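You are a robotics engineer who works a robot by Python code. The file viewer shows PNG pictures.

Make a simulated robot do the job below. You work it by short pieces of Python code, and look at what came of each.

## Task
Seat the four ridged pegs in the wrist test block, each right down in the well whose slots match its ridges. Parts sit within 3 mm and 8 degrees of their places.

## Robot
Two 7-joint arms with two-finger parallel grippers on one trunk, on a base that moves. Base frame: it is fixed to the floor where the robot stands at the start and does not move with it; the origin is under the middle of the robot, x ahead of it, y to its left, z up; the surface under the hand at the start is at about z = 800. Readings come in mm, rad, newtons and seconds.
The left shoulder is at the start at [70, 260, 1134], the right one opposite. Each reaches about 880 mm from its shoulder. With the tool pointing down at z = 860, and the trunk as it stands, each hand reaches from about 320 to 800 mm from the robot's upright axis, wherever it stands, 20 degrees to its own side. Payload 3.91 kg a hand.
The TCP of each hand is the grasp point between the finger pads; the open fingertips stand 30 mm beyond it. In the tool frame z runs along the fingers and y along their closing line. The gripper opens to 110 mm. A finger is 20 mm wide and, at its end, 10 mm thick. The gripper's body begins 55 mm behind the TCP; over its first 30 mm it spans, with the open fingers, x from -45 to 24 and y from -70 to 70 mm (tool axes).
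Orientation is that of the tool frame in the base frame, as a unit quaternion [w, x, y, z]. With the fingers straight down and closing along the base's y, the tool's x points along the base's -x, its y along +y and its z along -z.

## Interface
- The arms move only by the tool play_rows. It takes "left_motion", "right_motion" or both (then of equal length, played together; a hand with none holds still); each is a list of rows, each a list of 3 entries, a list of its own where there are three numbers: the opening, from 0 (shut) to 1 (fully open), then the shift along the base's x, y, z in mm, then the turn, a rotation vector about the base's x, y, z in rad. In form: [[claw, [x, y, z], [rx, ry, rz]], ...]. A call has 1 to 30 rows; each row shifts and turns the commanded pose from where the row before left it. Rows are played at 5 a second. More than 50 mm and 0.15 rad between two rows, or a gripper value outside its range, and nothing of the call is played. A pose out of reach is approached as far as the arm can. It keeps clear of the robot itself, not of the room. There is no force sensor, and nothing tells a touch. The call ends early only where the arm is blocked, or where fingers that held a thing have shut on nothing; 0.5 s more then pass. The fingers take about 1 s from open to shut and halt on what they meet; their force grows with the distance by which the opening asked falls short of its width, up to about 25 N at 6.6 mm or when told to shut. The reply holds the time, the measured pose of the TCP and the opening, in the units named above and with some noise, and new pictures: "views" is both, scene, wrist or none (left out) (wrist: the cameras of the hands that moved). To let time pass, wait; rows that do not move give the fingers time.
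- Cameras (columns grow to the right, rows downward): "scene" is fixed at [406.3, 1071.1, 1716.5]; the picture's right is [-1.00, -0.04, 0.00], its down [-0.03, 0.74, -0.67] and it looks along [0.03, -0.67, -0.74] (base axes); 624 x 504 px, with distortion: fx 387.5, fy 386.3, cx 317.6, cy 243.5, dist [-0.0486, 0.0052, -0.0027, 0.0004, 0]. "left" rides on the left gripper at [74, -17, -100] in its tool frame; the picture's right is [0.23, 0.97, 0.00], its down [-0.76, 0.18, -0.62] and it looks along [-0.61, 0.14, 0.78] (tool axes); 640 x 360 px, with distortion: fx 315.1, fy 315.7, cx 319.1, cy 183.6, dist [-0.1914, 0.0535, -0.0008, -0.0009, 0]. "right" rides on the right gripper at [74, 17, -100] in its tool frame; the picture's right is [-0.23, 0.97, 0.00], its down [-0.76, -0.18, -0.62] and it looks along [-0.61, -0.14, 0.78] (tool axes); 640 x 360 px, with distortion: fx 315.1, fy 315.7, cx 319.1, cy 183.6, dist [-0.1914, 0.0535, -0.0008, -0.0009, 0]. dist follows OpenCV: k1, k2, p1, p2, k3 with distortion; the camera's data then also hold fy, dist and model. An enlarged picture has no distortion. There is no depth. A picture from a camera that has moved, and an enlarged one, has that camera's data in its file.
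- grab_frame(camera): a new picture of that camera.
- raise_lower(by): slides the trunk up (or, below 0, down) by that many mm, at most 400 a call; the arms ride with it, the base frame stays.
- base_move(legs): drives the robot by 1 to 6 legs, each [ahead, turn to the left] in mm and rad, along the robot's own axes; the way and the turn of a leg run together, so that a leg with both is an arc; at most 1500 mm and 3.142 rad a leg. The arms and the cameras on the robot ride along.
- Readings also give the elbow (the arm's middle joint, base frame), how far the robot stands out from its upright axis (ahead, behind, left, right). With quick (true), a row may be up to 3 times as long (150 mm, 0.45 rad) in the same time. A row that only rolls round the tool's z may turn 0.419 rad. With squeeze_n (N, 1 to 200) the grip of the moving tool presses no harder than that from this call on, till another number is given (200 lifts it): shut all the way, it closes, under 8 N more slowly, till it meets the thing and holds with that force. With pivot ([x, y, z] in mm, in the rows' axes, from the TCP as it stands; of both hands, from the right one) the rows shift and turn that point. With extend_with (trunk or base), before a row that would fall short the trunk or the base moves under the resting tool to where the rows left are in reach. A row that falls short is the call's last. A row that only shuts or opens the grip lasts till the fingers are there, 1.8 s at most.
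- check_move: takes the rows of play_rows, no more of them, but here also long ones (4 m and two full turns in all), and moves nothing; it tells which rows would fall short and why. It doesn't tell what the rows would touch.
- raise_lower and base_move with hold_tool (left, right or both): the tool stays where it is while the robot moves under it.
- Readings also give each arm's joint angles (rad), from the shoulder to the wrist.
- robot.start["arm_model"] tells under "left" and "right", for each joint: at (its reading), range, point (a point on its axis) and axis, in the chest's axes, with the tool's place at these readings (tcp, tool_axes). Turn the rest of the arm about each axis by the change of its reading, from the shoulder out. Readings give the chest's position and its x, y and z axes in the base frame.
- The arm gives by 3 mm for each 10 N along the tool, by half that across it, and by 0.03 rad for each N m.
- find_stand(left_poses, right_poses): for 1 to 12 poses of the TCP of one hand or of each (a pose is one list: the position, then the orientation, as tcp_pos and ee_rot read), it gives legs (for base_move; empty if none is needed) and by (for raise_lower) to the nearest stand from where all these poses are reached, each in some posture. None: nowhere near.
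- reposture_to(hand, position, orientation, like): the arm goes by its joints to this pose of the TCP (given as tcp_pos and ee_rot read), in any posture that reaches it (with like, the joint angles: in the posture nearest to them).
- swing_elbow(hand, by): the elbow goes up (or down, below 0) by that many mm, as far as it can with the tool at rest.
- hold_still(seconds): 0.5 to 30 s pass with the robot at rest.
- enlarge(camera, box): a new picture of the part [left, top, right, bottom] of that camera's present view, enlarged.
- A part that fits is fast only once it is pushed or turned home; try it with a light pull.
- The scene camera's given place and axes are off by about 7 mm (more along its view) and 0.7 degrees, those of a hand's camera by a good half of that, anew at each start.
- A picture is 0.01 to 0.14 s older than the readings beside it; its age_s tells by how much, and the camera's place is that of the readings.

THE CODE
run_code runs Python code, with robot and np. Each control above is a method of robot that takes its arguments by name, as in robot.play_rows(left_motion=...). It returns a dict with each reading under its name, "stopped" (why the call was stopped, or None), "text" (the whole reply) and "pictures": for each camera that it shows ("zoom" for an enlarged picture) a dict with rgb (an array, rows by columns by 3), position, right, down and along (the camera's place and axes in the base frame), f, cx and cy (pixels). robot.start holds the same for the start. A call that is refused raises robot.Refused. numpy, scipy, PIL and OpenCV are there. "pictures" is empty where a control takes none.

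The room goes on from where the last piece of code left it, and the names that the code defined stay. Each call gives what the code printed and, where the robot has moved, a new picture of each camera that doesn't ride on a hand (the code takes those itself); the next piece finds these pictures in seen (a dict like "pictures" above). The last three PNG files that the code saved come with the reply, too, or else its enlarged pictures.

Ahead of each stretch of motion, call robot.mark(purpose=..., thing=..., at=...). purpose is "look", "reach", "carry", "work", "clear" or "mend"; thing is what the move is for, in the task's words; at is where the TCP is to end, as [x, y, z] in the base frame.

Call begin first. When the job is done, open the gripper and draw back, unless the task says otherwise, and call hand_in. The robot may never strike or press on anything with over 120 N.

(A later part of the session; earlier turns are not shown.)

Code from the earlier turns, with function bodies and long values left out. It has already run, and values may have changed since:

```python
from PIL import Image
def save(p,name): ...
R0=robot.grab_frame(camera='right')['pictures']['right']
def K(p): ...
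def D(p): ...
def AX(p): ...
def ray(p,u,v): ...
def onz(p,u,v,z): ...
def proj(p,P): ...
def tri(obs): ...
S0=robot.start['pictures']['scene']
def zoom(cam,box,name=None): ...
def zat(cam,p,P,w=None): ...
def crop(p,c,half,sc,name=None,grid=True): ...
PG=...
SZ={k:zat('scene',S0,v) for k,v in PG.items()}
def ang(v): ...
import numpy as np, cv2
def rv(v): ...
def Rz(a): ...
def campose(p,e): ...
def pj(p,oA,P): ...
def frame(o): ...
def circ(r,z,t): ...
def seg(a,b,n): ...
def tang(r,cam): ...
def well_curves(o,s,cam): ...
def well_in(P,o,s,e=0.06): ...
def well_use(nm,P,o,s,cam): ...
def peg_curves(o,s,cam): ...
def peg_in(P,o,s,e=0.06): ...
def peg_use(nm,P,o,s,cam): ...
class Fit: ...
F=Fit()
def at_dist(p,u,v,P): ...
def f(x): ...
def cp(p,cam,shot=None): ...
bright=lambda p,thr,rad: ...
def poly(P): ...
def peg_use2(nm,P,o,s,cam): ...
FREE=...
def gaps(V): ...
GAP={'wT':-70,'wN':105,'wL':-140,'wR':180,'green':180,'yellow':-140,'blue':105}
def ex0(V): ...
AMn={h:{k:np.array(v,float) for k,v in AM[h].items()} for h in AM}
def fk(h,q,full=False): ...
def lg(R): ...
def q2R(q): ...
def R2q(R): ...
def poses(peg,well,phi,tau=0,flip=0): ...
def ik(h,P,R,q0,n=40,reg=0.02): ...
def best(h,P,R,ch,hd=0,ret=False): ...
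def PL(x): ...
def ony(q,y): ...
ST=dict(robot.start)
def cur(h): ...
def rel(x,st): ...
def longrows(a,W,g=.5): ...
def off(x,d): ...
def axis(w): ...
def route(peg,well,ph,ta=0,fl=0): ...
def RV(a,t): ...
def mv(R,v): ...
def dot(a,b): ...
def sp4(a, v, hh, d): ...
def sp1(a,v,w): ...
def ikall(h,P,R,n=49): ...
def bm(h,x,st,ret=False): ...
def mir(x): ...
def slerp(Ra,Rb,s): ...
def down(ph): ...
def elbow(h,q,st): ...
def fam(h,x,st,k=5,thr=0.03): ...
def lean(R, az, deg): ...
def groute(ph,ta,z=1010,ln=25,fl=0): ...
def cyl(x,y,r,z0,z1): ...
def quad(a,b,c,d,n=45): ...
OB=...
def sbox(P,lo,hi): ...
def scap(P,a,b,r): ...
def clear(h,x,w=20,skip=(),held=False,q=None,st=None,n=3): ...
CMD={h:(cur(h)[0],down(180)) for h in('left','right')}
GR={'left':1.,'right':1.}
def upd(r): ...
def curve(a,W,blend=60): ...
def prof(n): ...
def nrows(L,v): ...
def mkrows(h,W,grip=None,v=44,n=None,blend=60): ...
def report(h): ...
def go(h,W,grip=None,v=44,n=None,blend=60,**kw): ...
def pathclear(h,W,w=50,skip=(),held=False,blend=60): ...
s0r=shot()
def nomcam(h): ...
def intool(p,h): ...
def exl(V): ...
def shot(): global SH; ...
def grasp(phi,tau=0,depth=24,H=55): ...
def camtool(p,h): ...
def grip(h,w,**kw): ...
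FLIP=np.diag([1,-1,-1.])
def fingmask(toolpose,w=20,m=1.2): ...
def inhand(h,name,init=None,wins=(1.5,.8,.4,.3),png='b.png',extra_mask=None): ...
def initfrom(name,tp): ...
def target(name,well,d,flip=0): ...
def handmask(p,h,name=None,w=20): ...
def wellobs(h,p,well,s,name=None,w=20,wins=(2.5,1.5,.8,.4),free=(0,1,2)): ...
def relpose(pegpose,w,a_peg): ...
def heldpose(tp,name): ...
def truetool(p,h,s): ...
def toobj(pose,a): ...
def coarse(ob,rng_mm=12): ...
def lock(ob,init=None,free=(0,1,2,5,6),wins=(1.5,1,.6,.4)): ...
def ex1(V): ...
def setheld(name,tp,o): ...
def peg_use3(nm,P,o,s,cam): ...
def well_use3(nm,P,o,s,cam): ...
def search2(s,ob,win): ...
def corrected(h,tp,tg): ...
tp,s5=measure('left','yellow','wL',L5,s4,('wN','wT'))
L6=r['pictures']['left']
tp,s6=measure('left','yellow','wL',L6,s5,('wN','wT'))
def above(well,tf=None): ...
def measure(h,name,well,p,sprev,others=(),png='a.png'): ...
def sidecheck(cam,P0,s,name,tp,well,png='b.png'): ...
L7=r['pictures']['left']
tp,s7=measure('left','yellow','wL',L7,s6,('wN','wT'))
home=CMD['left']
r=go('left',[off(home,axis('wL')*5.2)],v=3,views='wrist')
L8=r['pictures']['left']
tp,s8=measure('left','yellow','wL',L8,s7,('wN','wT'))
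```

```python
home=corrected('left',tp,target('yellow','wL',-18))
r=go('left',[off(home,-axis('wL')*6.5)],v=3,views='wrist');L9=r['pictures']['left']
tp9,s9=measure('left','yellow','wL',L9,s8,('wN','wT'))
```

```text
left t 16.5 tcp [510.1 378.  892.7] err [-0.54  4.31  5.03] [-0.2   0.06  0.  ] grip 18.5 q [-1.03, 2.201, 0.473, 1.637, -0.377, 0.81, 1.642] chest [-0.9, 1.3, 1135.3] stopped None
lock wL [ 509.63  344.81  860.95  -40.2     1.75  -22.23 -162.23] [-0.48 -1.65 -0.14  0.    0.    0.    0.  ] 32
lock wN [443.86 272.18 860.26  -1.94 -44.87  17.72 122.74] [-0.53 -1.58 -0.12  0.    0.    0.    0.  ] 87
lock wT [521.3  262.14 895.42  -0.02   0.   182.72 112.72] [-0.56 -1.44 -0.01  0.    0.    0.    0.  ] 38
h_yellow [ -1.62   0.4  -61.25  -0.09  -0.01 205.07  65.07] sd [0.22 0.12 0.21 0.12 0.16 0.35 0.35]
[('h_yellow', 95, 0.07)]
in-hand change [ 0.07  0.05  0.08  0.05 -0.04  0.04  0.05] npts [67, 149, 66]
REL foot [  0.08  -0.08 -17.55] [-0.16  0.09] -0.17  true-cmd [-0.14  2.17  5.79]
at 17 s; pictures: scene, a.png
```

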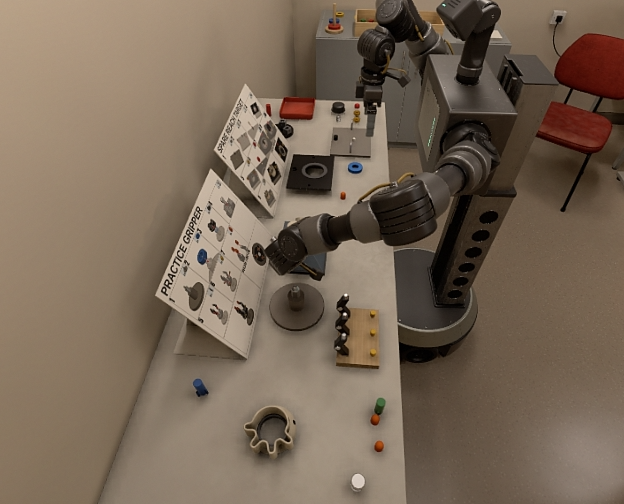

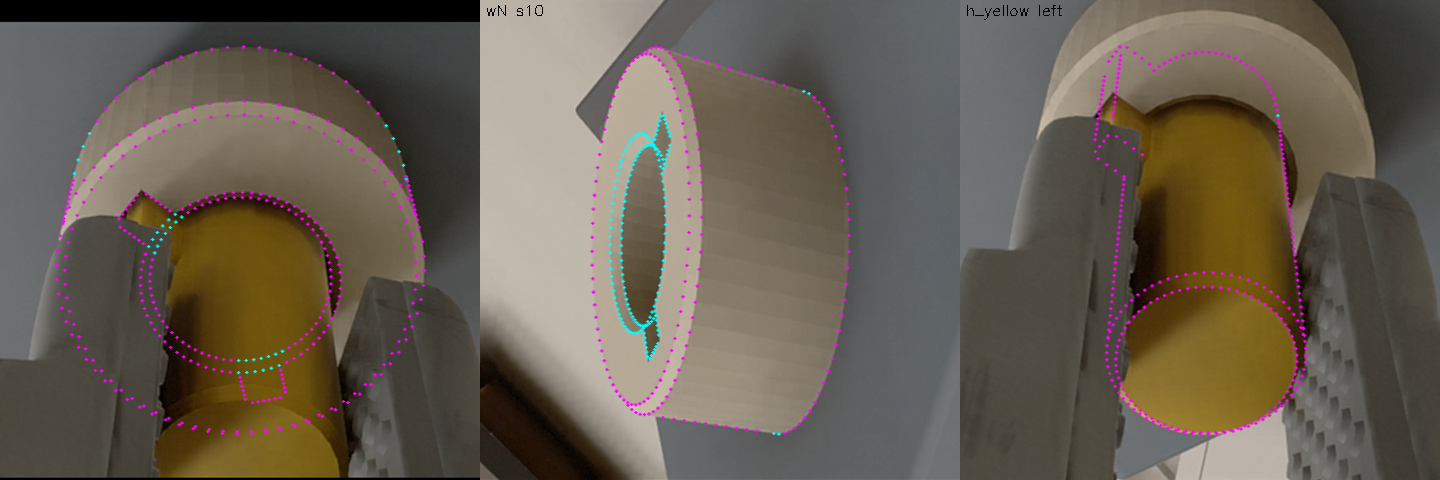

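```python
zt=F.V['green'][2];F.V['red'][:3]=onz(cp(SZ['red'],'scene'),308.5,211,zt+55)-[0,0,55];print(F.V['red'],F.V['green'],F.V['blue'])
for w_ in('wT','wN','wL','wR'):
    c,R=frame(F.V[w_]);OB[w_]=cyl(0,0,21,-18,0)@R.T+c
def seat(name,well): c,R=frame(F.V[well]);OB[name]=cyl(0,0,10,0,37)@R.T+c
for k in PG: OB[k]=cyl(*F.V[k][:2],10,zt,zt+55)
seat('yellow','wL')
S00=(0,0,0,0)
def wfk(h,q,st):
    P,R=fk(h,q);B=Rz(np.radians(st[2]));return B@P+[st[0],st[1],1135+st[3]],B@R
def sol(h,x,st,like,thr=.08):
    P,R=rel(x,st);q,mg=ikall(h,P-[0,0,1135],R,193);q=q[mg>thr];return q[np.linalg.norm(q-like,axis=1).argmin()]
def jpath(h,qa,qb,st,held=False,skip=(),n=9):
    print('from',np.round(qa,2),'to',np.round(qb,2));a,b=wfk(h,qa,st)[0],wfk(h,qb,st)[0]
    for s in np.linspace(0,1,n):
        q=qa+(qb-qa)*s;x=wfk(h,q,st);print('  ',x[0].round(),x[1][:,2].round(2),'dev',round(float(scap(x[0][None],a,b,0)[0])),'W',(x[0]-190*x[1][:,2]).round(),clear(h,x,40,skip,held,q,st,2))
nR=axis('wR');A=(140,0,-17,0)
g,i=poses('green','wR',105)
print('green pick');fam('left',g,S00)
print('wR');[fam('left',off(i,nR*d+[0,0,dz]),A) for d,dz in((0,0),(50,0),(60,40),(60,80),(60,120))]
qnow=np.array(ST['left_joint angles']);qa=sol('left',off(home,axis('wL')*60+[0,0,70]),S00,qnow)
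qb=sol('left',off(g,[0,0,110]),S00,[1.3,2.1,-1.7,1.3,-1.25,.25,-.4]);jpath('left',qa,qb,S00)
qc=sol('left',off(i,nR*60+[0,0,90]),A,[1.95,-.2,-2.39,2.3,-1.27,.5,.23],.05);jpath('left',qb,qc,S00,True,['green'])
qb2=sol('left',off(g,[0,0,110]),S00,[-.8,2.4,0,1.2,-1,.9,0]);jpath('left',qb2,qc,S00,True,['green'])
```

```text
[ 710.766 -525.942  801.79     0.       0.     -41.    -111.   ] [ 290.581  758.283  801.79     0.       0.      77.035 -102.973] [702.698 734.573 801.782   0.      0.     61.661 166.675]
green pick
     [-0.23  1.93 -0.53  1.41 -0.85  0.46  0.22] 0.62 [ 123.  619. 1246.]
     [2.05 0.75 1.98 1.4  0.88 0.45 1.16] 0.59 [ 303.  540. 1242.]
     [-0.59  2.19 -0.8   1.48 -0.09  0.59  0.63] 0.37 [ 200.  581. 1291.]
     [2.45 0.9  2.27 1.48 0.12 0.59 0.74] 0.3 [ 224.  570. 1291.]
     [-0.99  2.36 -1.09  1.43  0.69  0.51  1.06] 0.17 [ 286.  546. 1261.]
wR
     [ 1.92 -0.19 -2.38  2.32 -1.27  0.49  0.37] 0.18 [ 593.   36. 1240.]
     [ 2.01 -0.24 -2.29  2.25 -1.3   0.64  0.31] 0.16 [ 572.   22. 1269.]
     [ 2.14 -0.23 -2.22  2.28 -1.3   0.75  0.25] 0.17 [ 552.   31. 1316.]
     [ 2.28 -0.22 -2.2   2.3  -1.27  0.84  0.19] 0.18 [ 527.   43. 1360.]
     [ 2.42 -0.2  -2.18  2.3  -1.27  0.92  0.09] 0.2 [ 498.   57. 1397.]
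from [-0.73  2.21  0.37  1.57 -0.54  1.05  1.61] to [-0.01  2.   -0.43  1.35 -1.24  0.51  0.04]
   [ 513.  417. 1008.] [-0.02 -0.64 -0.77] dev 0 W [ 517.  539. 1154.] [(91, 'spindle', 'fing'), (91, 'yellow', 'fing')]
   [ 508.  470. 1007.] [ 0.06 -0.56 -0.83] dev 25 W [ 496.  576. 1164.] [(65, 'spindle', 'fing'), (122, 'yellow', 'fing')]
   [ 495.  523. 1005.] [ 0.13 -0.46 -0.88] dev 44 W [ 471.  611. 1172.] [(71, 'spindle', 'fing'), (98, 'rack', 'fing')]
   [ 475.  574. 1003.] [ 0.16 -0.37 -0.92] dev 55 W [ 444.  644. 1177.] [(80, 'rack', 'fing'), (92, 'spindle', 'fing')]
   [ 448.  622. 1000.] [ 0.18 -0.27 -0.95] dev 59 W [ 414.  674. 1180.] [(60, 'rack', 'fing'), (124, 'rack', 'rail')]
   [415. 666. 996.] [ 0.16 -0.18 -0.97] dev 55 W [ 383.  700. 1180.] [(43, 'rack', 'fing'), (124, 'rack', 'rail')]
   [376. 703. 990.] [ 0.13 -0.1  -0.99] dev 43 W [ 352.  723. 1177.] [(51, 'rack', 'fing'), (124, 'green', 'fing')]
   [335. 734. 982.] [ 0.07 -0.04 -1.  ] dev 24 W [ 321.  742. 1171.] [(88, 'rack', 'fing'), (95, 'green', 'fing')]
   [291. 758. 973.] [-0. -0. -1.] dev 0 W [ 291.  758. 1163.] [(87, 'green', 'fing'), (109, 'egg', 'fing')]
from [-0.01  2.   -0.43  1.35 -1.24  0.51  0.04] to [ 2.29 -0.2  -2.16  2.3  -1.31  0.86  0.17]
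   [291. 758. 973.] [-0. -0. -1.] dev 0 W [ 291.  758. 1163.] [(72, 'egg', 'peg'), (109, 'egg', 'fing')]
   [294. 657. 856.] [ 0.03 -0.36 -0.93] dev 123 W [ 289.  726. 1033.] [(-11, 'rack', 'peg'), (4, 'rack', 'fing')]
   [342. 508. 797.] [-0.03 -0.65 -0.76] dev 196 W [348. 631. 942.] [(-38, 'rack', 'wrist'), (-34, 'rack', 'fore')]
   [382. 349. 805.] [-0.23 -0.77 -0.6 ] dev 208 W [426. 495. 919.] [(-24, 'rack', 'wrist'), (-20, 'rack', 'fore')]
   [384. 218. 852.] [-0.48 -0.69 -0.54] dev 172 W [476. 348. 955.] [(-1, 'block', 'cam'), (2, 'wL', 'cam')]
   [352. 139. 898.] [-0.66 -0.41 -0.63] dev 137 W [ 478.  216. 1018.] [(8, 'block', 'cam'), (14, 'wR', 'cam')]
   [315. 122. 928.] [-0.65  0.   -0.76] dev 120 W [ 439.  121. 1072.] [(92, 'egg', 'fing'), (94, 'wR', 'cam')]
   [302. 154. 954.] [-0.45  0.44 -0.78] dev 79 W [ 387.   71. 1102.] [(131, 'egg', 'rail'), (138, 'egg', 'fing')]
   [ 311.  211. 1008.] [-0.19  0.79 -0.58] dev 0 W [ 348.   61. 1119.] [(168, 'egg', 'rail'), (168, 'wN', 'peg')]
from [-0.09  2.11 -0.56  1.41 -0.98  0.63  0.16] to [ 2.29 -0.2  -2.16  2.3  -1.31  0.86  0.17]
   [291. 758. 973.] [-0. -0. -1.] dev 0 W [ 291.  758. 1163.] [(72, 'egg', 'peg'), (109, 'egg', 'fing')]
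   [275. 661. 853.] [ 0.04 -0.38 -0.93] dev 127 W [ 267.  733. 1029.] [(-3, 'rack', 'peg'), (8, 'rack', 'fing')]
   [314. 512. 788.] [-0.01 -0.68 -0.73] dev 201 W [317. 641. 927.] [(-25, 'rack', 'cam'), (-23, 'rack', 'rail')]
   [356. 351. 792.] [-0.21 -0.82 -0.53] dev 212 W [397. 507. 894.] [(-54, 'rack', 'fore'), (-54, 'rack', 'wrist')]
   [362. 219. 840.] [-0.5  -0.74 -0.46] dev 175 W [456. 359. 928.] [(-24, 'block', 'cam'), (-4, 'yellow', 'wrist')]
   [334. 142. 889.] [-0.7  -0.45 -0.55] dev 139 W [468. 227. 994.] [(12, 'block', 'cam'), (17, 'wR', 'cam')]
   [302. 125. 921.] [-0.71 -0.02 -0.71] dev 122 W [ 436.  130. 1056.] [(83, 'wR', 'cam'), (89, 'block', 'cam')]
   [295. 157. 950.] [-0.49  0.43 -0.76] dev 81 W [ 388.   76. 1095.] [(128, 'egg', 'rail'), (139, 'egg', 'fing')]
   [ 311.  211. 1008.] [-0.19  0.79 -0.58] dev 0 W [ 348.   61. 1119.] [(168, 'egg', 'rail'), (168, 'wN', 'peg')]
at 17 s; pictures: none, as the robot has not moved
```

```python
from scipy.optimize import minimize
def segcost(h,qa,qb,st,zmin,n=9):
    X=[wfk(h,qa+(qb-qa)*s,st) for s in np.linspace(0,1,n)];P=np.array([x[0] for x in X])
    L=np.linalg.norm(np.diff(P,axis=0),axis=1).sum();Aa=sum(np.linalg.norm(cv2.Rodrigues(b[1]@a[1].T)[0]) for a,b in zip(X,X[1:]))
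    return L+150*Aa+20*abs(qb-qa).max()+5*max(0,scap(P,P[0],P[-1],0).max()-150)+5*max(0,min(P[0,2],P[-1,2])-25-P[:,2].min())+5*max(0,zmin-P[:,2].min())
def via(h,qa,qb,st,zmin,q0):
    lo,hi=AMn[h]['range'].T
    return minimize(lambda q:segcost(h,qa,q,st,zmin)+segcost(h,q,qb,st,zmin),q0,bounds=list(zip(lo+.15,hi-.15)),method='L-BFGS-B',options=dict(maxiter=60,eps=1e-4)).x
qc=sol('left',off(i,nR*60+[0,0,70]),A,[1.95,-.2,-2.39,2.3,-1.27,.5,.23],.12)
qm=via('left',qb2,qc,S00,975,[1.9,1.3,-2,2,-1.3,.4,0]);jpath('left',qb2,qm,S00,True,['green']);jpath('left',qm,qc,S00,True,['green'])
print('--- from A')
qb3=sol('left',off(g,[0,0,130]),A,[1.5,2.3,-1.7,1.4,-1.3,.25,-.4]);jpath('left',qb3,qc,A,True,['green'])
```

```text
from [-0.09  2.11 -0.56  1.41 -0.98  0.63  0.16] to [ 1.65  1.93 -1.26  2.36 -1.32  0.67  0.49]
   [291. 758. 973.] [-0. -0. -1.] dev 0 W [ 291.  758. 1163.] [(72, 'egg', 'peg'), (109, 'egg', 'fing')]
   [279. 723. 974.] [ 0.06 -0.1  -0.99] dev 8 W [ 268.  742. 1162.] [(83, 'rack', 'peg'), (93, 'egg', 'peg')]
   [272. 685. 973.] [ 0.11 -0.2  -0.97] dev 12 W [ 250.  722. 1158.] [(54, 'rack', 'peg'), (70, 'rack', 'fing')]
   [268. 644. 973.] [ 0.16 -0.29 -0.94] dev 13 W [ 238.  699. 1152.] [(46, 'rack', 'peg'), (60, 'rack', 'fing')]
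   [267. 601. 974.] [ 0.19 -0.37 -0.91] dev 12 W [ 230.  672. 1147.] [(50, 'rack', 'peg'), (64, 'rack', 'fing')]
   [266. 559. 978.] [ 0.21 -0.45 -0.87] dev 9 W [ 226.  644. 1143.] [(56, 'rack', 'peg'), (65, 'rack', 'fing')]
   [265. 518. 983.] [ 0.22 -0.5  -0.83] dev 6 W [ 223.  614. 1141.] [(66, 'rack', 'peg'), (67, 'rack', 'fing')]
   [262. 480. 989.] [ 0.22 -0.54 -0.81] dev 3 W [ 220.  583. 1143.] [(85, 'rack', 'fing'), (90, 'rack', 'peg')]
   [258. 446. 994.] [ 0.22 -0.56 -0.8 ] dev 0 W [ 217.  552. 1146.] [(112, 'rack', 'fing'), (118, 'rack', 'peg')]
from [ 1.65  1.93 -1.26  2.36 -1.32  0.67  0.49] to [ 2.24 -0.21 -2.19  2.3  -1.3   0.81  0.21]
   [258. 446. 994.] [ 0.22 -0.56 -0.8 ] dev 0 W [ 217.  552. 1146.] [(112, 'rack', 'fing'), (118, 'rack', 'peg')]
   [294. 390. 988.] [ 0.02 -0.6  -0.8 ] dev 24 W [ 291.  505. 1140.] [(91, 'rack', 'cam'), (133, 'rack', 'rail')]
   [315. 336. 986.] [-0.18 -0.55 -0.82] dev 31 W [ 348.  440. 1142.] [(94, 'rack', 'cam'), (142, 'rack', 'rail')]
   [322. 289. 984.] [-0.34 -0.4  -0.85] dev 28 W [ 386.  366. 1146.] [(141, 'wN', 'peg'), (142, 'rack', 'cam')]
   [320. 252. 982.] [-0.44 -0.19 -0.88] dev 19 W [ 404.  289. 1148.] [(140, 'block', 'cam'), (141, 'wT', 'cam')]
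   [314. 228. 979.] [-0.48  0.06 -0.88] dev 11 W [ 404.  216. 1145.] [(135, 'wT', 'cam'), (139, 'block', 'cam')]
   [309. 215. 977.] [-0.43  0.33 -0.84] dev 11 W [ 392.  151. 1136.] [(142, 'block', 'cam'), (145, 'wT', 'cam')]
   [308. 210. 980.] [-0.33  0.58 -0.74] dev 9 W [ 371.  100. 1120.] [(154, 'block', 'cam'), (155, 'wN', 'peg')]
   [311. 211. 988.] [-0.19  0.79 -0.58] dev 0 W [ 348.   61. 1099.] [(151, 'egg', 'rail'), (155, 'wN', 'peg')]
--- from A
from [ 1.    2.4  -1.44  1.39 -1.37  0.46 -0.38] to [ 2.24 -0.21 -2.19  2.3  -1.3   0.81  0.21]
   [291. 758. 993.] [-0. -0. -1.] dev 0 W [ 291.  758. 1183.] [(92, 'egg', 'peg'), (120, 'rack', 'peg')]
   [432. 656. 879.] [-0.03 -0.29 -0.96] dev 153 W [ 438.  712. 1060.] [(9, 'rack', 'fing'), (19, 'rack', 'rail')]
   [542. 511. 830.] [-0.17 -0.47 -0.87] dev 229 W [574. 600. 995.] [(-3, 'spindle', 'fing'), (7, 'spindle', 'peg')]
   [601. 359. 833.] [-0.36 -0.49 -0.8 ] dev 233 W [669. 451. 984.] [(-32, 'poster1', 'wrist'), (-28, 'poster1', 'fore')]
   [609. 230. 863.] [-0.52 -0.34 -0.78] dev 189 W [ 708.  294. 1012.] [(-54, 'poster1', 'wrist'), (-50, 'poster1', 'fore')]
   [582. 142. 899.] [-0.58 -0.07 -0.81] dev 125 W [ 692.  155. 1054.] [(-12, 'poster2', 'wrist'), (-8, 'poster2', 'fore')]
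   [543.  99. 929.] [-0.48  0.26 -0.84] dev 74 W [ 635.   49. 1088.] [(5, 'poster2', 'cam'), (48, 'poster2', 'wrist')]
   [513.  94. 956.] [-0.25  0.58 -0.78] dev 39 W [ 560.  -16. 1103.] [(62, 'poster2', 'cam'), (73, 'wR', 'peg')]
   [499. 111. 988.] [ 0.05  0.81 -0.58] dev 0 W [ 491.  -43. 1099.] [(81, 'wR', 'peg'), (89, 'block', 'peg')]
at 17 s; pictures: none, as the robot has not moved
```

```python
Sc=cp(S0,'scene')
print('back edge',[onz(Sc,*q,zt).round() for q in((100,500),(135,410),(170,320))])
for ph,ta in((200,20),(215,20),(215,10)):
    gr,ir=poses('red','wT',ph,ta);print(ph,ta,clear('right',gr,45,['red']));fam('right',gr,A)
    for B in((50,-10,30,120),(60,0,35,100),(40,0,40,60)):
        print('  wT at',B);fam('right',ir,B)
gr,ir=poses('red','wT',205,20)
for mid in ([450,-150,1020],[400,-150,1000],[520,-60,1050]):
  for sb in([500,-330,980],[450,-300,1000]):
    Rr_=rel(gr,A)[1];W=[(np.array(mid,float),slerp(down(180),Rr_,.5)),(np.array(sb,float),Rr_),rel(off(gr,[-20,0,100]),A),rel(gr,A),rel(off(gr,[-20,0,100]),A)]
    print(mid,sb,robot.check_move(right_motion=longrows(CMD['right'],W))['text'][:200])
zoom('scene',[225,70,329,154],'a.png');zoom('scene',[300,90,420,210],'b.png');
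```

```text
back edge [array([860., 971., 802.]), array([850., 787., 802.]), array([839., 545., 802.])]
200 20 [(38, 'tray', 'fing'), (42, 'wall', 'side'), (43, 'wall', 'fing')]
     [ 1.7   0.61 -1.99  1.13 -0.94  0.26  1.55] 0.53 [ 386. -549. 1164.]
     [ 0.87  0.01  0.37  1.27  0.   -1.89 -0.93] 0.12 [ 422. -373.  914.]
     [ 1.85 -0.01  2.46  1.13  0.94  0.26  2.88] 0.11 [ 480. -394. 1216.]
     [ 1.4   0.6  -1.23  0.96 -1.36 -0.14  1.21] 0.11 [ 388. -546. 1091.]
     [ 0.9   0.09  0.06  1.18  0.79 -1.92 -1.48] 0.09 [ 422. -396.  926.]
     [ 0.95 -0.03  0.68  1.18 -0.79 -1.92 -0.38] 0.09 [ 437. -370.  935.]
  wT at (50, -10, 30, 120)
  wT at (60, 0, 35, 100)
     [ 1.75 -0.23 -2.3   1.04 -1.27  0.77 -0.89] 0.17 [ 499.  123. 1280.]
  wT at (40, 0, 40, 60)
     [ 1.87 -0.08 -2.33  1.21 -1.21  0.8  -0.81] 0.24 [ 506.  121. 1285.]
215 20 [(29, 'wall', 'rail'), (31, 'tray', 'fing'), (38, 'wall', 'fing')]
     [ 1.7   0.57 -2.04  1.02 -0.94  0.43  1.26] 0.53 [ 395. -540. 1164.]
     [1.77 0.04 2.35 0.93 1.15 0.28 2.8 ] 0.21 [ 478. -414. 1188.]
     [ 1.46  0.56 -1.34  0.8  -1.36  0.03  0.88] 0.11 [ 402. -534. 1105.]
     [ 0.92  0.01  0.42  1.18  0.   -1.93 -1.2 ] 0.08 [ 430. -380.  929.]
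     [ 0.96  0.09  0.1   1.07  0.79 -1.96 -1.77] 0.05 [ 431. -401.  943.]
     [ 1.   -0.01  0.74  1.07 -0.79 -1.96 -0.64] 0.05 [ 443. -381.  951.]
  wT at (50, -10, 30, 120)
  wT at (60, 0, 35, 100)
     [ 1.75 -0.27 -2.29  1.03 -1.33  0.7  -1.15] 0.14 [ 489.  132. 1279.]
  wT at (40, 0, 40, 60)
     [ 1.88 -0.12 -2.34  1.22 -1.24  0.75 -1.05] 0.23 [ 494.  130. 1288.]
215 10 [(17, 'wall', 'rail'), (27, 'wall', 'side'), (31, 'tray', 'fing')]
     [ 1.72  0.41 -2.17  0.84 -1.06  0.53  1.22] 0.39 [ 435. -494. 1172.]
     [1.77 0.02 2.42 0.84 1.06 0.53 2.85] 0.15 [ 480. -408. 1187.]
     [ 1.17  0.14  0.63  0.57 -1.39 -1.93  0.06] 0.08 [ 447. -441. 1014.]
     [ 1.18  0.09 -0.19  0.57  1.39 -1.93 -2.27] 0.08 [ 467. -403. 1021.]
     [ 0.95  0.07  0.24  1.08  0.   -1.95 -1.11] 0.06 [ 432. -395.  941.]
  wT at (50, -10, 30, 120)
     [ 1.68 -0.26 -2.12  1.   -1.3   0.46 -1.17] 0.14 [ 490.   85. 1277.]
  wT at (60, 0, 35, 100)
     [ 1.8  -0.1  -2.18  1.34 -1.15  0.47 -0.92] 0.3 [ 532.   90. 1303.]
  wT at (40, 0, 40, 60)
     [ 1.91  0.04 -2.22  1.46 -1.12  0.52 -0.88] 0.35 [ 532.   88. 1304.]
[450, -150, 1020] [500, -330, 980] right hand would fall short: row 1, 2, 3, 4, 5 (row 1: joint 3, 7 at its end (1 is at the shoulder); short by 66.0 mm and 0.105 rad; another posture of the arm reaches the last pose; with extend_with 
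[450, -150, 1020] [450, -300, 1000] right hand would fall short: row 1, 2, 3, 4, 5 (row 1: joint 3, 7 at its end (1 is at the shoulder); short by 66.0 mm and 0.105 rad; another posture of the arm reaches the last pose; with extend_with 
[400, -150, 1000] [500, -330, 980] right hand would fall short: row 1, 2, 3, 4, 5 (row 1: joint 7 at its end (1 is at the shoulder); short by 34.0 mm and 0.052 rad; another posture of the arm reaches the last pose; with extend_with the
[400, -150, 1000] [450, -300, 1000] right hand would fall short: row 1, 2, 3, 4, 5 (row 1: joint 7 at its end (1 is at the shoulder); short by 34.0 mm and 0.052 rad; another posture of the arm reaches the last pose; with extend_with the
[520, -60, 1050] [500, -330, 980] right hand would fall short: row 1, 2, 3, 4, 5 (row 1: joint 3, 7 at its end (1 is at the shoulder); short by 49.0 mm and 0.07 rad; another posture of the arm reaches the last pose; with extend_with t
[520, -60, 1050] [450, -300, 1000] right hand would fall short: row 1, 2, 3, 4, 5 (row 1: joint 3, 7 at its end (1 is at the shoulder); short by 49.0 mm and 0.07 rad; another posture of the arm reaches the last pose; with extend_with t
at 17 s; pictures: scene, a.png, b.png
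```

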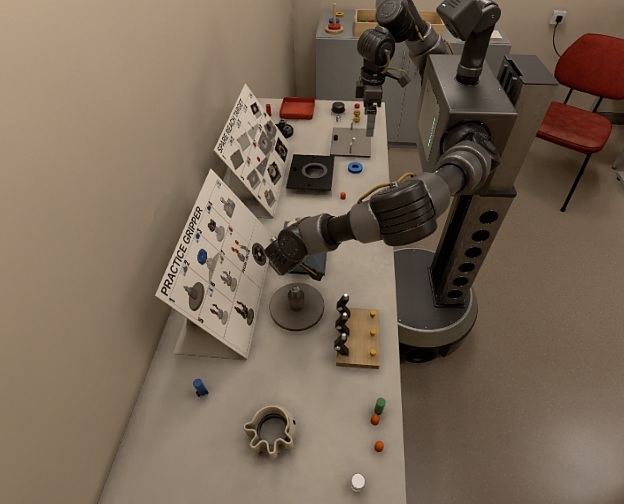

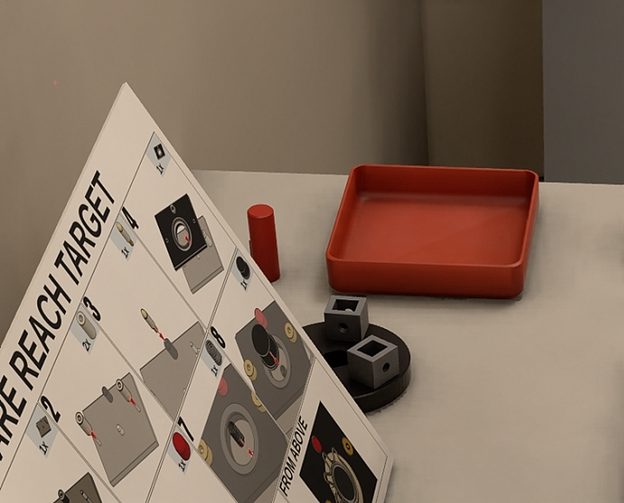

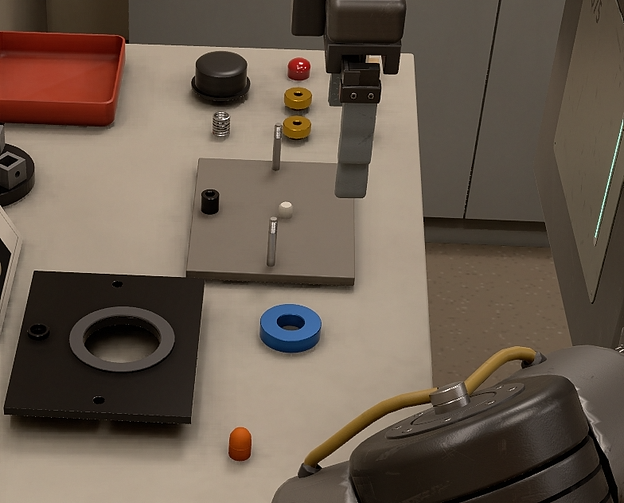

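```python
nL=axis('wL');g,i=poses('green','wR',105)
Wr=[off(home,nL*55),(np.array([470,520,1020.]),slerp(home[1],g[1],.4)),(np.array([330,690,1010.]),slerp(home[1],g[1],.9)),off(g,[0,0,115]),off(g,[0,0,48])]
print(pathclear('left',Wr,42,['yellow','wL']),len(mkrows('left',Wr,blend=40)[0]))
print(robot.check_move(left_motion=longrows(CMD['left'],Wr+[g,off(g,[0,0,120])]))['text'])
robot.mark(purpose='clear',thing='yellow ridged peg',at=Wr[0][0].tolist())
def release(h,n,d,w=42):
    r=upd(robot.play_rows(**{h+'_motion':[[0,(n*d).tolist(),[0,0,0]],[w/110,[0,0,0],[0,0,0]]]}));GR[h]=w/110;CMD[h]=off(CMD[h],n*d);report(h)
release('left',nL,6.2)
```

```text
[(0.0, 28, 'block', 'fing'), (0.07, 38, 'spindle', 'rail'), (0.14, 43, 'spindle', 'fing'), (0.21, 31, 'spindle', 'fing'), (0.29, 44, 'spindle', 'fing'), (0.36, 71, 'spindle', 'fing'), (0.43, 76, 'rack', 'fing'), (0.5, 69, 'rack', 'fing'), (0.57, 62, 'rack', 'fing'), (0.64, 60, 'rack', 'fing'), (0.71, 64, 'rack', 'fing'), (0.79, 79, 'rack', 'fing'), (0.86, 98, 'green', 'fing'), (0.93, 65, 'green', 'fing'), (1.0, 26, 'green', 'fing')] 16
every row is in reach
left t 17.8 tcp [510.5 377.  891.1] err [-0.32 -0.69 -1.3 ] [-0.26 -0.09 -0.1 ] grip 41.8 q [-1.028, 2.197, 0.471, 1.642, -0.377, 0.806, 1.641] chest [1.0, 0.1, 1135.6] stopped None
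at 18 s; pictures: scene
```

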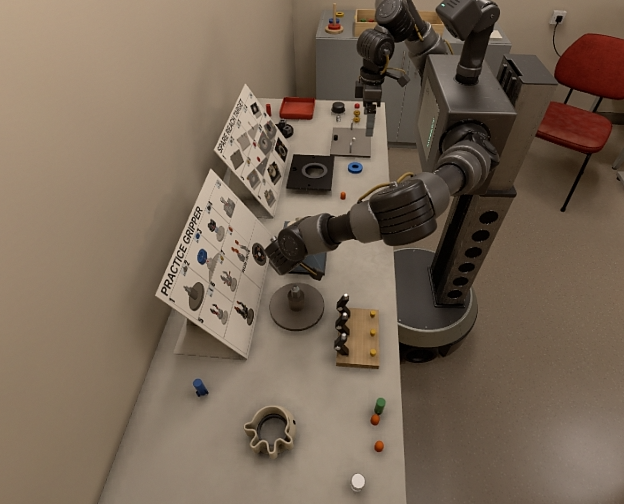

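```python
Wr=[off(home,nL*60),(np.array([485,480,1025.]),slerp(home[1],g[1],.35)),(np.array([330,690,1020.]),slerp(home[1],g[1],.9)),off(g,[0,0,115]),off(g,[0,0,48])]
print(min(pathclear('left',Wr,42,['yellow','wL','block'],blend=30),key=lambda c:c[1]))
robot.mark(purpose='reach',thing='green ridged peg',at=g[0].tolist())
r=go('left',Wr,blend=30,views='wrist');L10=r['pictures']['left'];save(L10,'a.png')
def pegobs(h,name,s,box=[235,35,410,133]):
    z=zoom(h,box);ob=dict(p=z,cam=h,obj=name,kind='peg',shot=s,mask=fingmask(camtool(z,h),GR[h]*110));return ob,lock(ob,wins=(1.5,1,.6,.4,.3))
s10=shot();oG1,im=pegobs('left','green',s10)
def seated(name,well,views,flip=0):
    c,R=frame(F.V[well]);k='in_'+name;F.V[k]=np.r_[c-18*R[:,2],F.V[well][3:]];GAP[k]=GAP[name];O=[]
    for cam,P0,s in views:
        z=zat(cam,cp(P0,cam,s),c+R[:,2]*12);z.update({kk:P0[kk] for kk in('position','right','down','along')})
        O.append(dict(p=z,cam=cam,obj=k,kind='peg',shot=s,mask=above(well)))
    F.prior[k]=(F.V[k].copy(),np.array([2,2,2,4,4,3,3]));F.solve({k:None},O,wins=(3,2,1,.5),extra=gaps,quiet=True)
    print(name,'in',well,'foot, tilt, turn:',*relpose(frame(F.V[k]),F.V[well],F.V[k][5]));return [F.draw(o) for o in O]
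ims=seated('yellow','wL',[('right',R0,s0r),('scene',S0,None)])
Image.fromarray(np.hstack([im]+ims)).save('b.png')
```

```text
(1.0, 26, 'green', 'fing')
left t 21.5 tcp [290.6 758.3 910. ] err [ 0.02  0.02 -0.79] [-0.18  0.14  0.27] grip 41.8 q [-0.304, 2.15, -0.719, 1.48, -0.522, 0.632, 0.405] chest [1.0, 0.1, 1135.2] stopped None
lock green [ 291.35  761.54  803.12    0.      0.     78.14 -101.89] [0.77 3.25 1.33 0.   0.   1.1  1.09] 262
yellow in wL foot, tilt, turn: [  0.35   0.14 -18.09] [0.02 0.2 ] -1.48
at 22 s; pictures: scene, a.png, b.png
```

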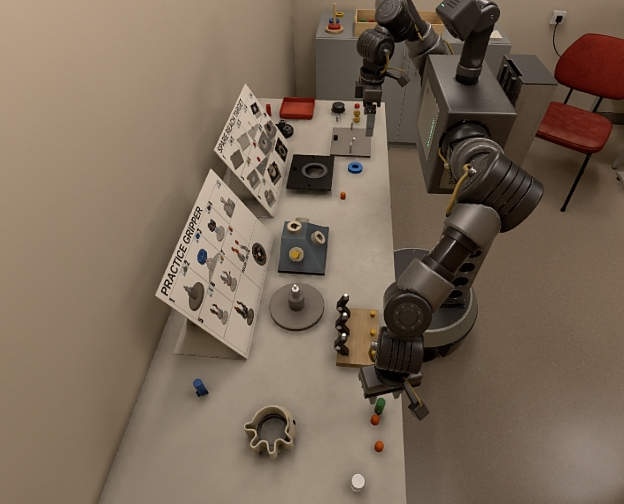

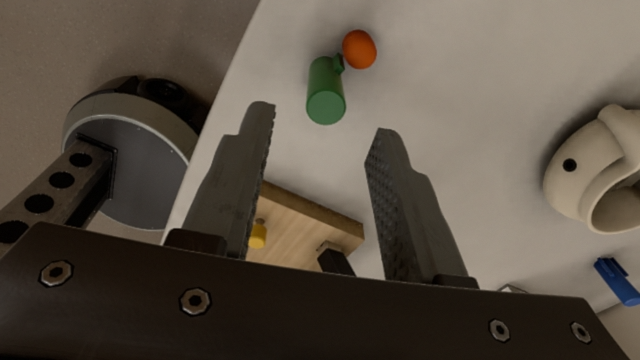

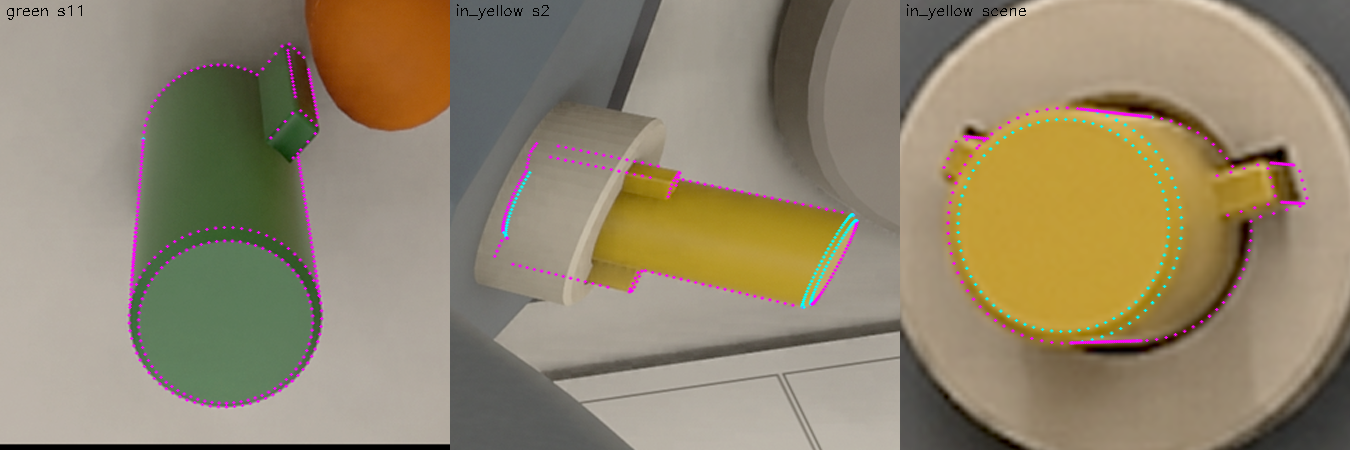

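```python
z=zoom('left',[533,250,640,310]);oB1=dict(p=z,cam='left',obj='blue',kind='peg',shot=s10);imb=lock(oB1)
F.obs+=[oG1,oB1];F.solve(FREE,wins=(-20,-2,.4,.3),extra=ex1,quiet=True)
for k in('left','right','peg','well','green','blue',s10):print(k,F.V[k].round(2))
tp=truetool(L10,'left',s10);g,i=poses('green','wR',105)
r=go('left',[corrected('left',tp,g)],grip=36,v=20,views='wrist');L11=r['pictures']['left'];save(L11,'a.png')
s11=shot();F.V[s11]=F.V[s10].copy();oG2,im=pegobs('left','green',s11,[210,72,430,196])
tp=truetool(L11,'left',s11);setheld('green',tp,oG2['fit']+[0,0,0,1e-6,0,0,0]);print(F.V['h_green'])
Image.fromarray(np.hstack([imb,im])).save('b.png');zoom('scene',[325,370,429,454],'c.png');
```

```text
lock blue [702.78 736.62 801.37   0.     0.    59.66 164.67] [ 0.08  2.04 -0.42  0.    0.   -2.   -2.01] 179
left [-2.13 -1.59 13.72  0.17 -0.25  0.18]
right [-4.22  0.56  1.74 -0.07  0.05  0.24]
peg [ 9.92  0.97 54.98  1.82 14.83 25.72  0.07]
well [21.02  1.04 10.38  1.03  2.48 15.67 18.02]
green [ 290.95  759.06  801.44    0.      0.     77.73 -102.25]
blue [703.42 735.01 801.43   0.     0.    61.27 166.31]
s11 [-1.86  0.25  1.17  0.18 -0.12  0.04]
left t 22.8 tcp [292.4 759.7 861.3] err [ 0.88 -0.42 -1.11] [ 0.    0.14 -0.07] grip 35.6 q [-0.398, 2.066, -0.651, 1.457, -0.506, 0.548, 0.4] chest [1.0, 0.0, 1135.2] stopped None
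lock green [ 289.52  757.75  801.36    0.      0.     77.56 -102.44] [-1.42 -1.32 -0.08  0.    0.   -0.17 -0.19] 249
[   0.801    0.046  -60.968    0.014    0.306  -27.142 -207.142]
at 23 s; pictures: scene, a.png, b.png, c.png
```

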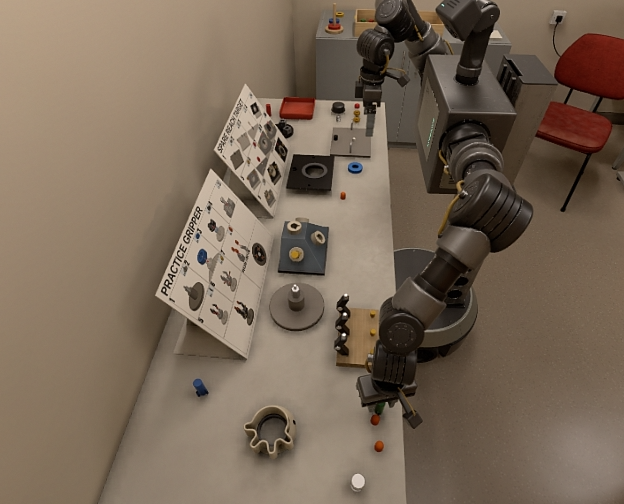

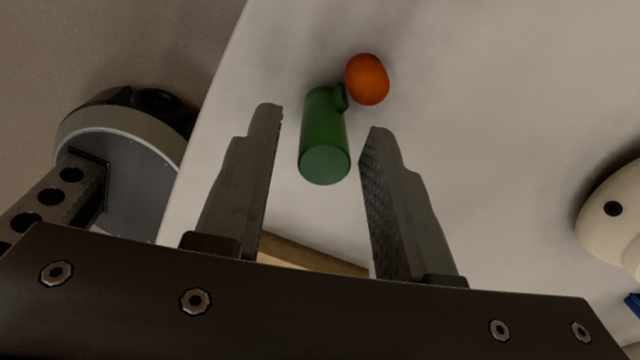

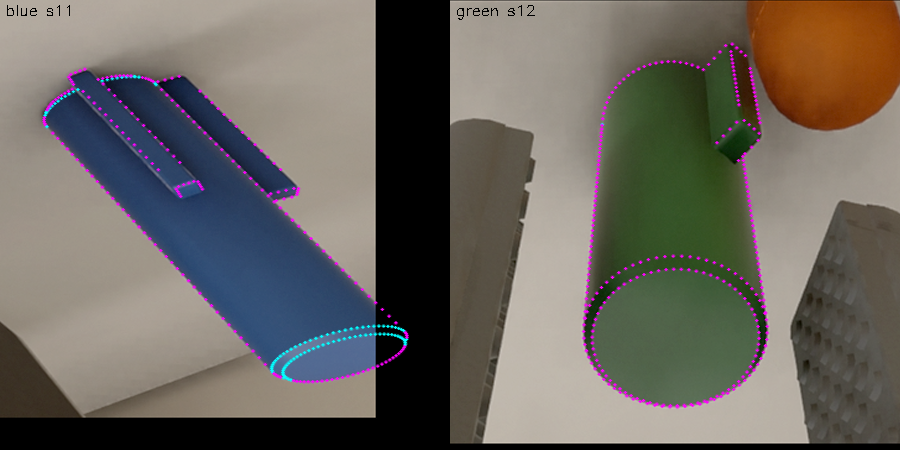

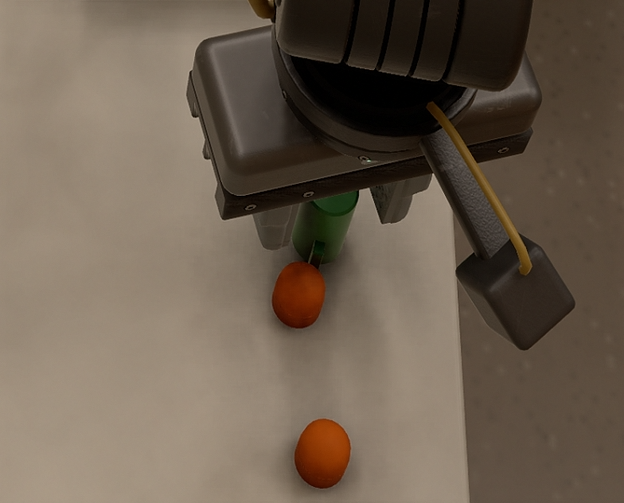

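```python
grip('left',0);print('pre',F.V['h_green'])
g,i=poses('green','wR',105)
robot.mark(purpose='carry',thing='green ridged peg',at=i[0].tolist())
r=go('left',[off(CMD['left'],[-1,-3,50]),off(CMD['left'],[-5,-25,145])],views='wrist')
ob=inhand('left','green',wins=(1,.5,.4,.3),png='a.png')
def clear(h,x,w=20,skip=(),held=False,q=None,st=None,n=3):
    sy=-1 if h=='left' else 1;out=[]
    if q is not None:
        J=fk(h,q,True)[2]@Rz(np.radians(st[2])).T+[st[0],st[1],1135+st[3]]
    for k,PW in OB.items():
        if k in skip: continue
        P=(PW-x[0])@x[1];Pa=P.copy();Pa[:,1]=abs(P[:,1])
        d=dict(fing=np.minimum(sbox(Pa,[-10,w/2,-10],[10,w/2+11,30]),sbox(Pa,[-12,w/2,-55],[12,w/2+18,10])),rail=sbox(P,[-24,-62,-110],[24,62,-55]),side=sbox(P,[-48,-25,-135],[-24,25,-60]),cam=np.minimum(scap(P,[95,21*sy,-122],[40,9*sy,-135],27),scap(P,[70,16*sy,-95],[90,20*sy,-120],14)),wrist=np.minimum(scap(P,[0,0,-135],[0,0,-190],46),scap(P,[0,0,-190],[0,0,-191],62)))
        if held: d['peg']=scap(P,[0,0,20],[0,0,55],15)
        if q is not None: d.update(upper=scap(PW,J[1],J[3],70),fore=np.minimum(scap(PW,J[3],J[4],58),scap(PW,J[4],J[5],58)))
        out+=[(round(float(v.min())),k,kk) for kk,v in d.items()]
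    return sorted(out)[:n]
OB['plate']=np.vstack([cyl(*onz(Sc,353,152,zt+10)[:2],6,810,875),cyl(*onz(Sc,353.5,131,zt+10)[:2],6,810,875)]);del OB['green']
qr=np.array(ST['right_joint angles']);gr,ir=poses('red','wT',205,15)
sb=(np.array([500,-340,1060.]),rel(gr,A)[1]);qsb=sol('right',sb,S00,[2.2,.9,-1.9,1.9,-1,.5,1.3],.2);jpath('right',qr,qsb,S00)
print('at A',wfk('right',qsb,A)[0],clear('right',wfk('right',qsb,A),110,q=qsb,st=A),clear('right',wfk('right',qsb,(140,0,0,0)),110,q=qsb,st=(140,0,0,0)))
ql=np.array(ST['left_joint angles']);qc=sol('left',off(target('green','wR',42),[0,0,75]),A,[1.95,-.2,-2.39,2.3,-1.27,.5,.23],.14)
qm=via('left',ql,qc,S00,995,qm);jpath('left',ql,qm,S00,True);jpath('left',qm,qc,S00,True)
```

```text
left t 23.3 tcp [292.  760.2 861. ] err [ 0.48  0.08 -1.41] [ 0.07  0.23 -0.23] grip 18.7 q [-0.398, 2.066, -0.653, 1.456, -0.506, 0.548, 0.4] chest [0.9, 0.1, 1135.2] stopped None
pre [   0.801    0.046  -60.968    0.014    0.306  -27.142 -207.142]
left t 24.9 tcp [ 283.9  735.  1006.4] err [-2.62 -0.12 -1.01] [-0.07  0.04 -0.23] grip 18.7 q [-0.152, 2.34, -0.782, 1.581, -0.578, 0.745, 0.407] chest [1.1, 0.7, 1133.9] stopped None
h_green [   0.28    0.24  -60.41   -0.19    0.54  -27.34 -207.34] sd [0.08 0.05 0.19 0.07 0.08 0.25 0.27]
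[('h_green', 175, 0.04)]
from [ 2.51 -0.04 -1.64  1.95 -1.01  0.8  -2.52] to [ 2.35  0.9  -2.07  1.96 -1.25  0.4   1.91]
   [ 314.   43. 1132.] [ 0. -0. -1.] dev 0 W [ 313.   43. 1322.] [(268, 'egg', 'fing'), (298, 'plate', 'upper')]
   [ 358.   12. 1144.] [ 0.04  0.07 -1.  ] dev 33 W [ 350.   -1. 1333.] [(279, 'egg', 'fing'), (298, 'plate', 'upper')]
   [ 398.  -26. 1151.] [ 0.08  0.12 -0.99] dev 58 W [ 384.  -49. 1339.] [(289, 'egg', 'fing'), (298, 'plate', 'upper')]
   [ 434.  -71. 1152.] [ 0.11  0.16 -0.98] dev 74 W [ 412. -101. 1338.] [(267, 'poster2', 'fing'), (288, 'poster2', 'rail')]
   [ 463. -121. 1146.] [ 0.15  0.18 -0.97] dev 80 W [ 435. -155. 1331.] [(233, 'wall', 'cam'), (243, 'poster2', 'fing')]
   [ 485. -175. 1134.] [ 0.17  0.19 -0.97] dev 75 W [ 452. -211. 1317.] [(220, 'wall', 'cam'), (224, 'poster2', 'fing')]
   [ 499. -230. 1115.] [ 0.19  0.19 -0.96] dev 61 W [ 463. -266. 1298.] [(188, 'poster2', 'fing'), (217, 'poster2', 'rail')]
   [ 504. -286. 1090.] [ 0.2   0.18 -0.96] dev 35 W [ 467. -321. 1273.] [(168, 'poster2', 'fing'), (199, 'poster2', 'rail')]
   [ 500. -340. 1060.] [ 0.19  0.17 -0.97] dev 0 W [ 464. -373. 1244.] [(164, 'poster2', 'fing'), (189, 'blk', 'fing')]
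at A [ 518.841 -471.316 1060.003] [(193, 'tray', 'fing'), (196, 'blk', 'fing'), (207, 'poster2', 'fing')] [(66, 'poster2', 'fing'), (87, 'poster2', 'side'), (88, 'wall', 'fing')]
from [-0.15  2.34 -0.78  1.58 -0.58  0.74  0.41] to [ 1.72  1.98 -1.23  2.36 -1.32  0.76  0.45]
   [ 284.  735. 1008.] [-0.    0.01 -1.  ] dev 0 W [ 285.  734. 1198.] [(109, 'rack', 'peg'), (114, 'egg', 'peg')]
   [ 262.  705. 1006.] [ 0.08 -0.1  -0.99] dev 19 W [ 248.  724. 1195.] [(96, 'rack', 'peg'), (105, 'rack', 'fing')]
   [ 249.  668. 1001.] [ 0.15 -0.22 -0.96] dev 29 W [ 221.  710. 1184.] [(79, 'rack', 'peg'), (95, 'rack', 'fing')]
   [245. 628. 996.] [ 0.21 -0.33 -0.92] dev 32 W [ 204.  690. 1171.] [(77, 'rack', 'peg'), (93, 'rack', 'fing')]
   [245. 586. 995.] [ 0.26 -0.42 -0.87] dev 30 W [ 196.  667. 1160.] [(76, 'rack', 'peg'), (92, 'rack', 'fing')]
   [248. 545. 998.] [ 0.28 -0.51 -0.82] dev 24 W [ 195.  641. 1153.] [(80, 'rack', 'peg'), (92, 'rack', 'fing')]
   [ 251.  506. 1003.] [ 0.28 -0.57 -0.78] dev 16 W [ 198.  613. 1151.] [(93, 'rack', 'fing'), (93, 'rack', 'peg')]
   [ 252.  472. 1011.] [ 0.27 -0.6  -0.75] dev 8 W [ 201.  586. 1154.] [(110, 'rack', 'fing'), (112, 'rack', 'peg')]
   [ 252.  444. 1019.] [ 0.27 -0.6  -0.75] dev 0 W [ 202.  558. 1162.] [(132, 'rack', 'peg'), (133, 'rack', 'fing')]
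from [ 1.72  1.98 -1.23  2.36 -1.32  0.76  0.45] to [ 2.25 -0.21 -2.18  2.31 -1.3   0.82  0.2 ]
   [ 252.  444. 1019.] [ 0.27 -0.6  -0.75] dev 0 W [ 202.  558. 1162.] [(132, 'rack', 'peg'), (133, 'rack', 'fing')]
   [ 290.  391. 1014.] [ 0.06 -0.64 -0.77] dev 24 W [ 280.  512. 1160.] [(111, 'rack', 'cam'), (151, 'rack', 'peg')]
   [ 312.  338. 1010.] [-0.15 -0.58 -0.8 ] dev 33 W [ 341.  448. 1162.] [(108, 'rack', 'cam'), (153, 'rack', 'rail')]
   [ 321.  291. 1005.] [-0.32 -0.43 -0.84] dev 30 W [ 381.  373. 1166.] [(150, 'rack', 'cam'), (155, 'wN', 'peg')]
   [ 319.  253. 1000.] [-0.43 -0.21 -0.88] dev 19 W [ 401.  294. 1166.] [(154, 'yellow', 'cam'), (156, 'wT', 'cam')]
   [314. 228. 993.] [-0.47  0.05 -0.88] dev 7 W [ 402.  219. 1161.] [(145, 'wT', 'cam'), (153, 'block', 'cam')]
   [309. 215. 988.] [-0.43  0.33 -0.84] dev 4 W [ 390.  153. 1148.] [(151, 'wT', 'cam'), (152, 'block', 'cam')]
   [307. 210. 987.] [-0.33  0.58 -0.75] dev 6 W [ 369.  100. 1128.] [(159, 'wN', 'peg'), (161, 'block', 'cam')]
   [310. 211. 992.] [-0.18  0.79 -0.59] dev 0 W [ 345.   61. 1103.] [(158, 'wN', 'peg'), (163, 'egg', 'rail')]
at 25 s; pictures: scene, a.png
```

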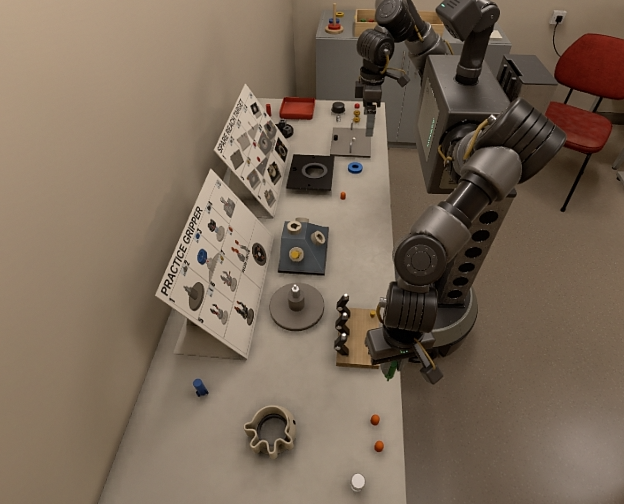

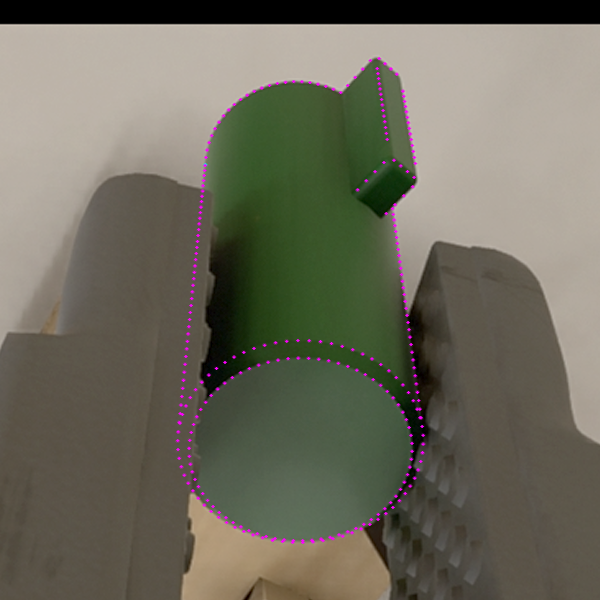

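```python
for fl in(0,180):
    for d in(40,-18):
        x=target('green','wR',d,fl);print(fl,d,bm('left',x,A,True),clear('left',x,42,['wR','block']))
sb=(np.array([475,-350,1060.]),rel(gr,A)[1]);qsb=sol('right',sb,S00,[2.2,.9,-1.9,1.9,-1,.5,1.3],.2)
print(qsb,clear('right',wfk('right',qsb,(140,0,0,0)),110,q=qsb,st=(140,0,0,0)))
def repost(h,x,q):
    try: r=upd(robot.reposture_to(hand=h,position=[float(v) for v in x[0]],orientation=R2q(x[1]),like=[float(v) for v in q]))
    except robot.Refused as e: print('REFUSED',e);return None
    CMD[h]=x;report(h)
    if r['stopped']:print(r['text']);CMD[h]=cur(h);return None
    return r
robot.mark(purpose='reach',thing='red ridged peg',at=sb[0].tolist())
r=repost('right',sb,qsb)
R2=robot.grab_frame(camera='right')['pictures']['right'];save(R2,'a.png')
```

```text
0 40 (0.14, array([ 2.005, -0.241, -2.255,  2.25 , -1.329,  0.648,  0.293])) [(65, 'poster2', 'cam'), (92, 'wT', 'fing'), (114, 'egg', 'rail')]
0 -18 (0.18, array([ 1.918, -0.196, -2.382,  2.33 , -1.269,  0.483,  0.367])) [(41, 'wT', 'fing'), (48, 'poster2', 'cam'), (75, 'wN', 'fing')]
180 40 (0.13, array([ 2.035, -0.259, -2.3  ,  2.235, -1.269,  0.663, -2.867])) [(92, 'wT', 'fing'), (114, 'poster2', 'side'), (116, 'egg', 'rail')]
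180 -18 (0.18, array([ 1.919, -0.185, -2.388,  2.314, -1.269,  0.497, -2.797])) [(41, 'wT', 'fing'), (76, 'wN', 'fing'), (97, 'poster2', 'side')]
[ 2.414  0.958 -2.11   2.05  -1.254  0.407  1.931] [(85, 'poster2', 'fing'), (108, 'poster2', 'side'), (112, 'wall', 'fing')]
right t 30.0 tcp [ 473.6 -350.8 1058.4] err [-1.4 -0.8 -1.6] [0.07 0.12 0.23] grip 109.8 q [2.44, 0.951, -2.15, 2.049, -1.229, 0.415, 1.927] chest [0.9, 0.5, 1133.8] stopped None
at 30 s; pictures: scene, a.png
```

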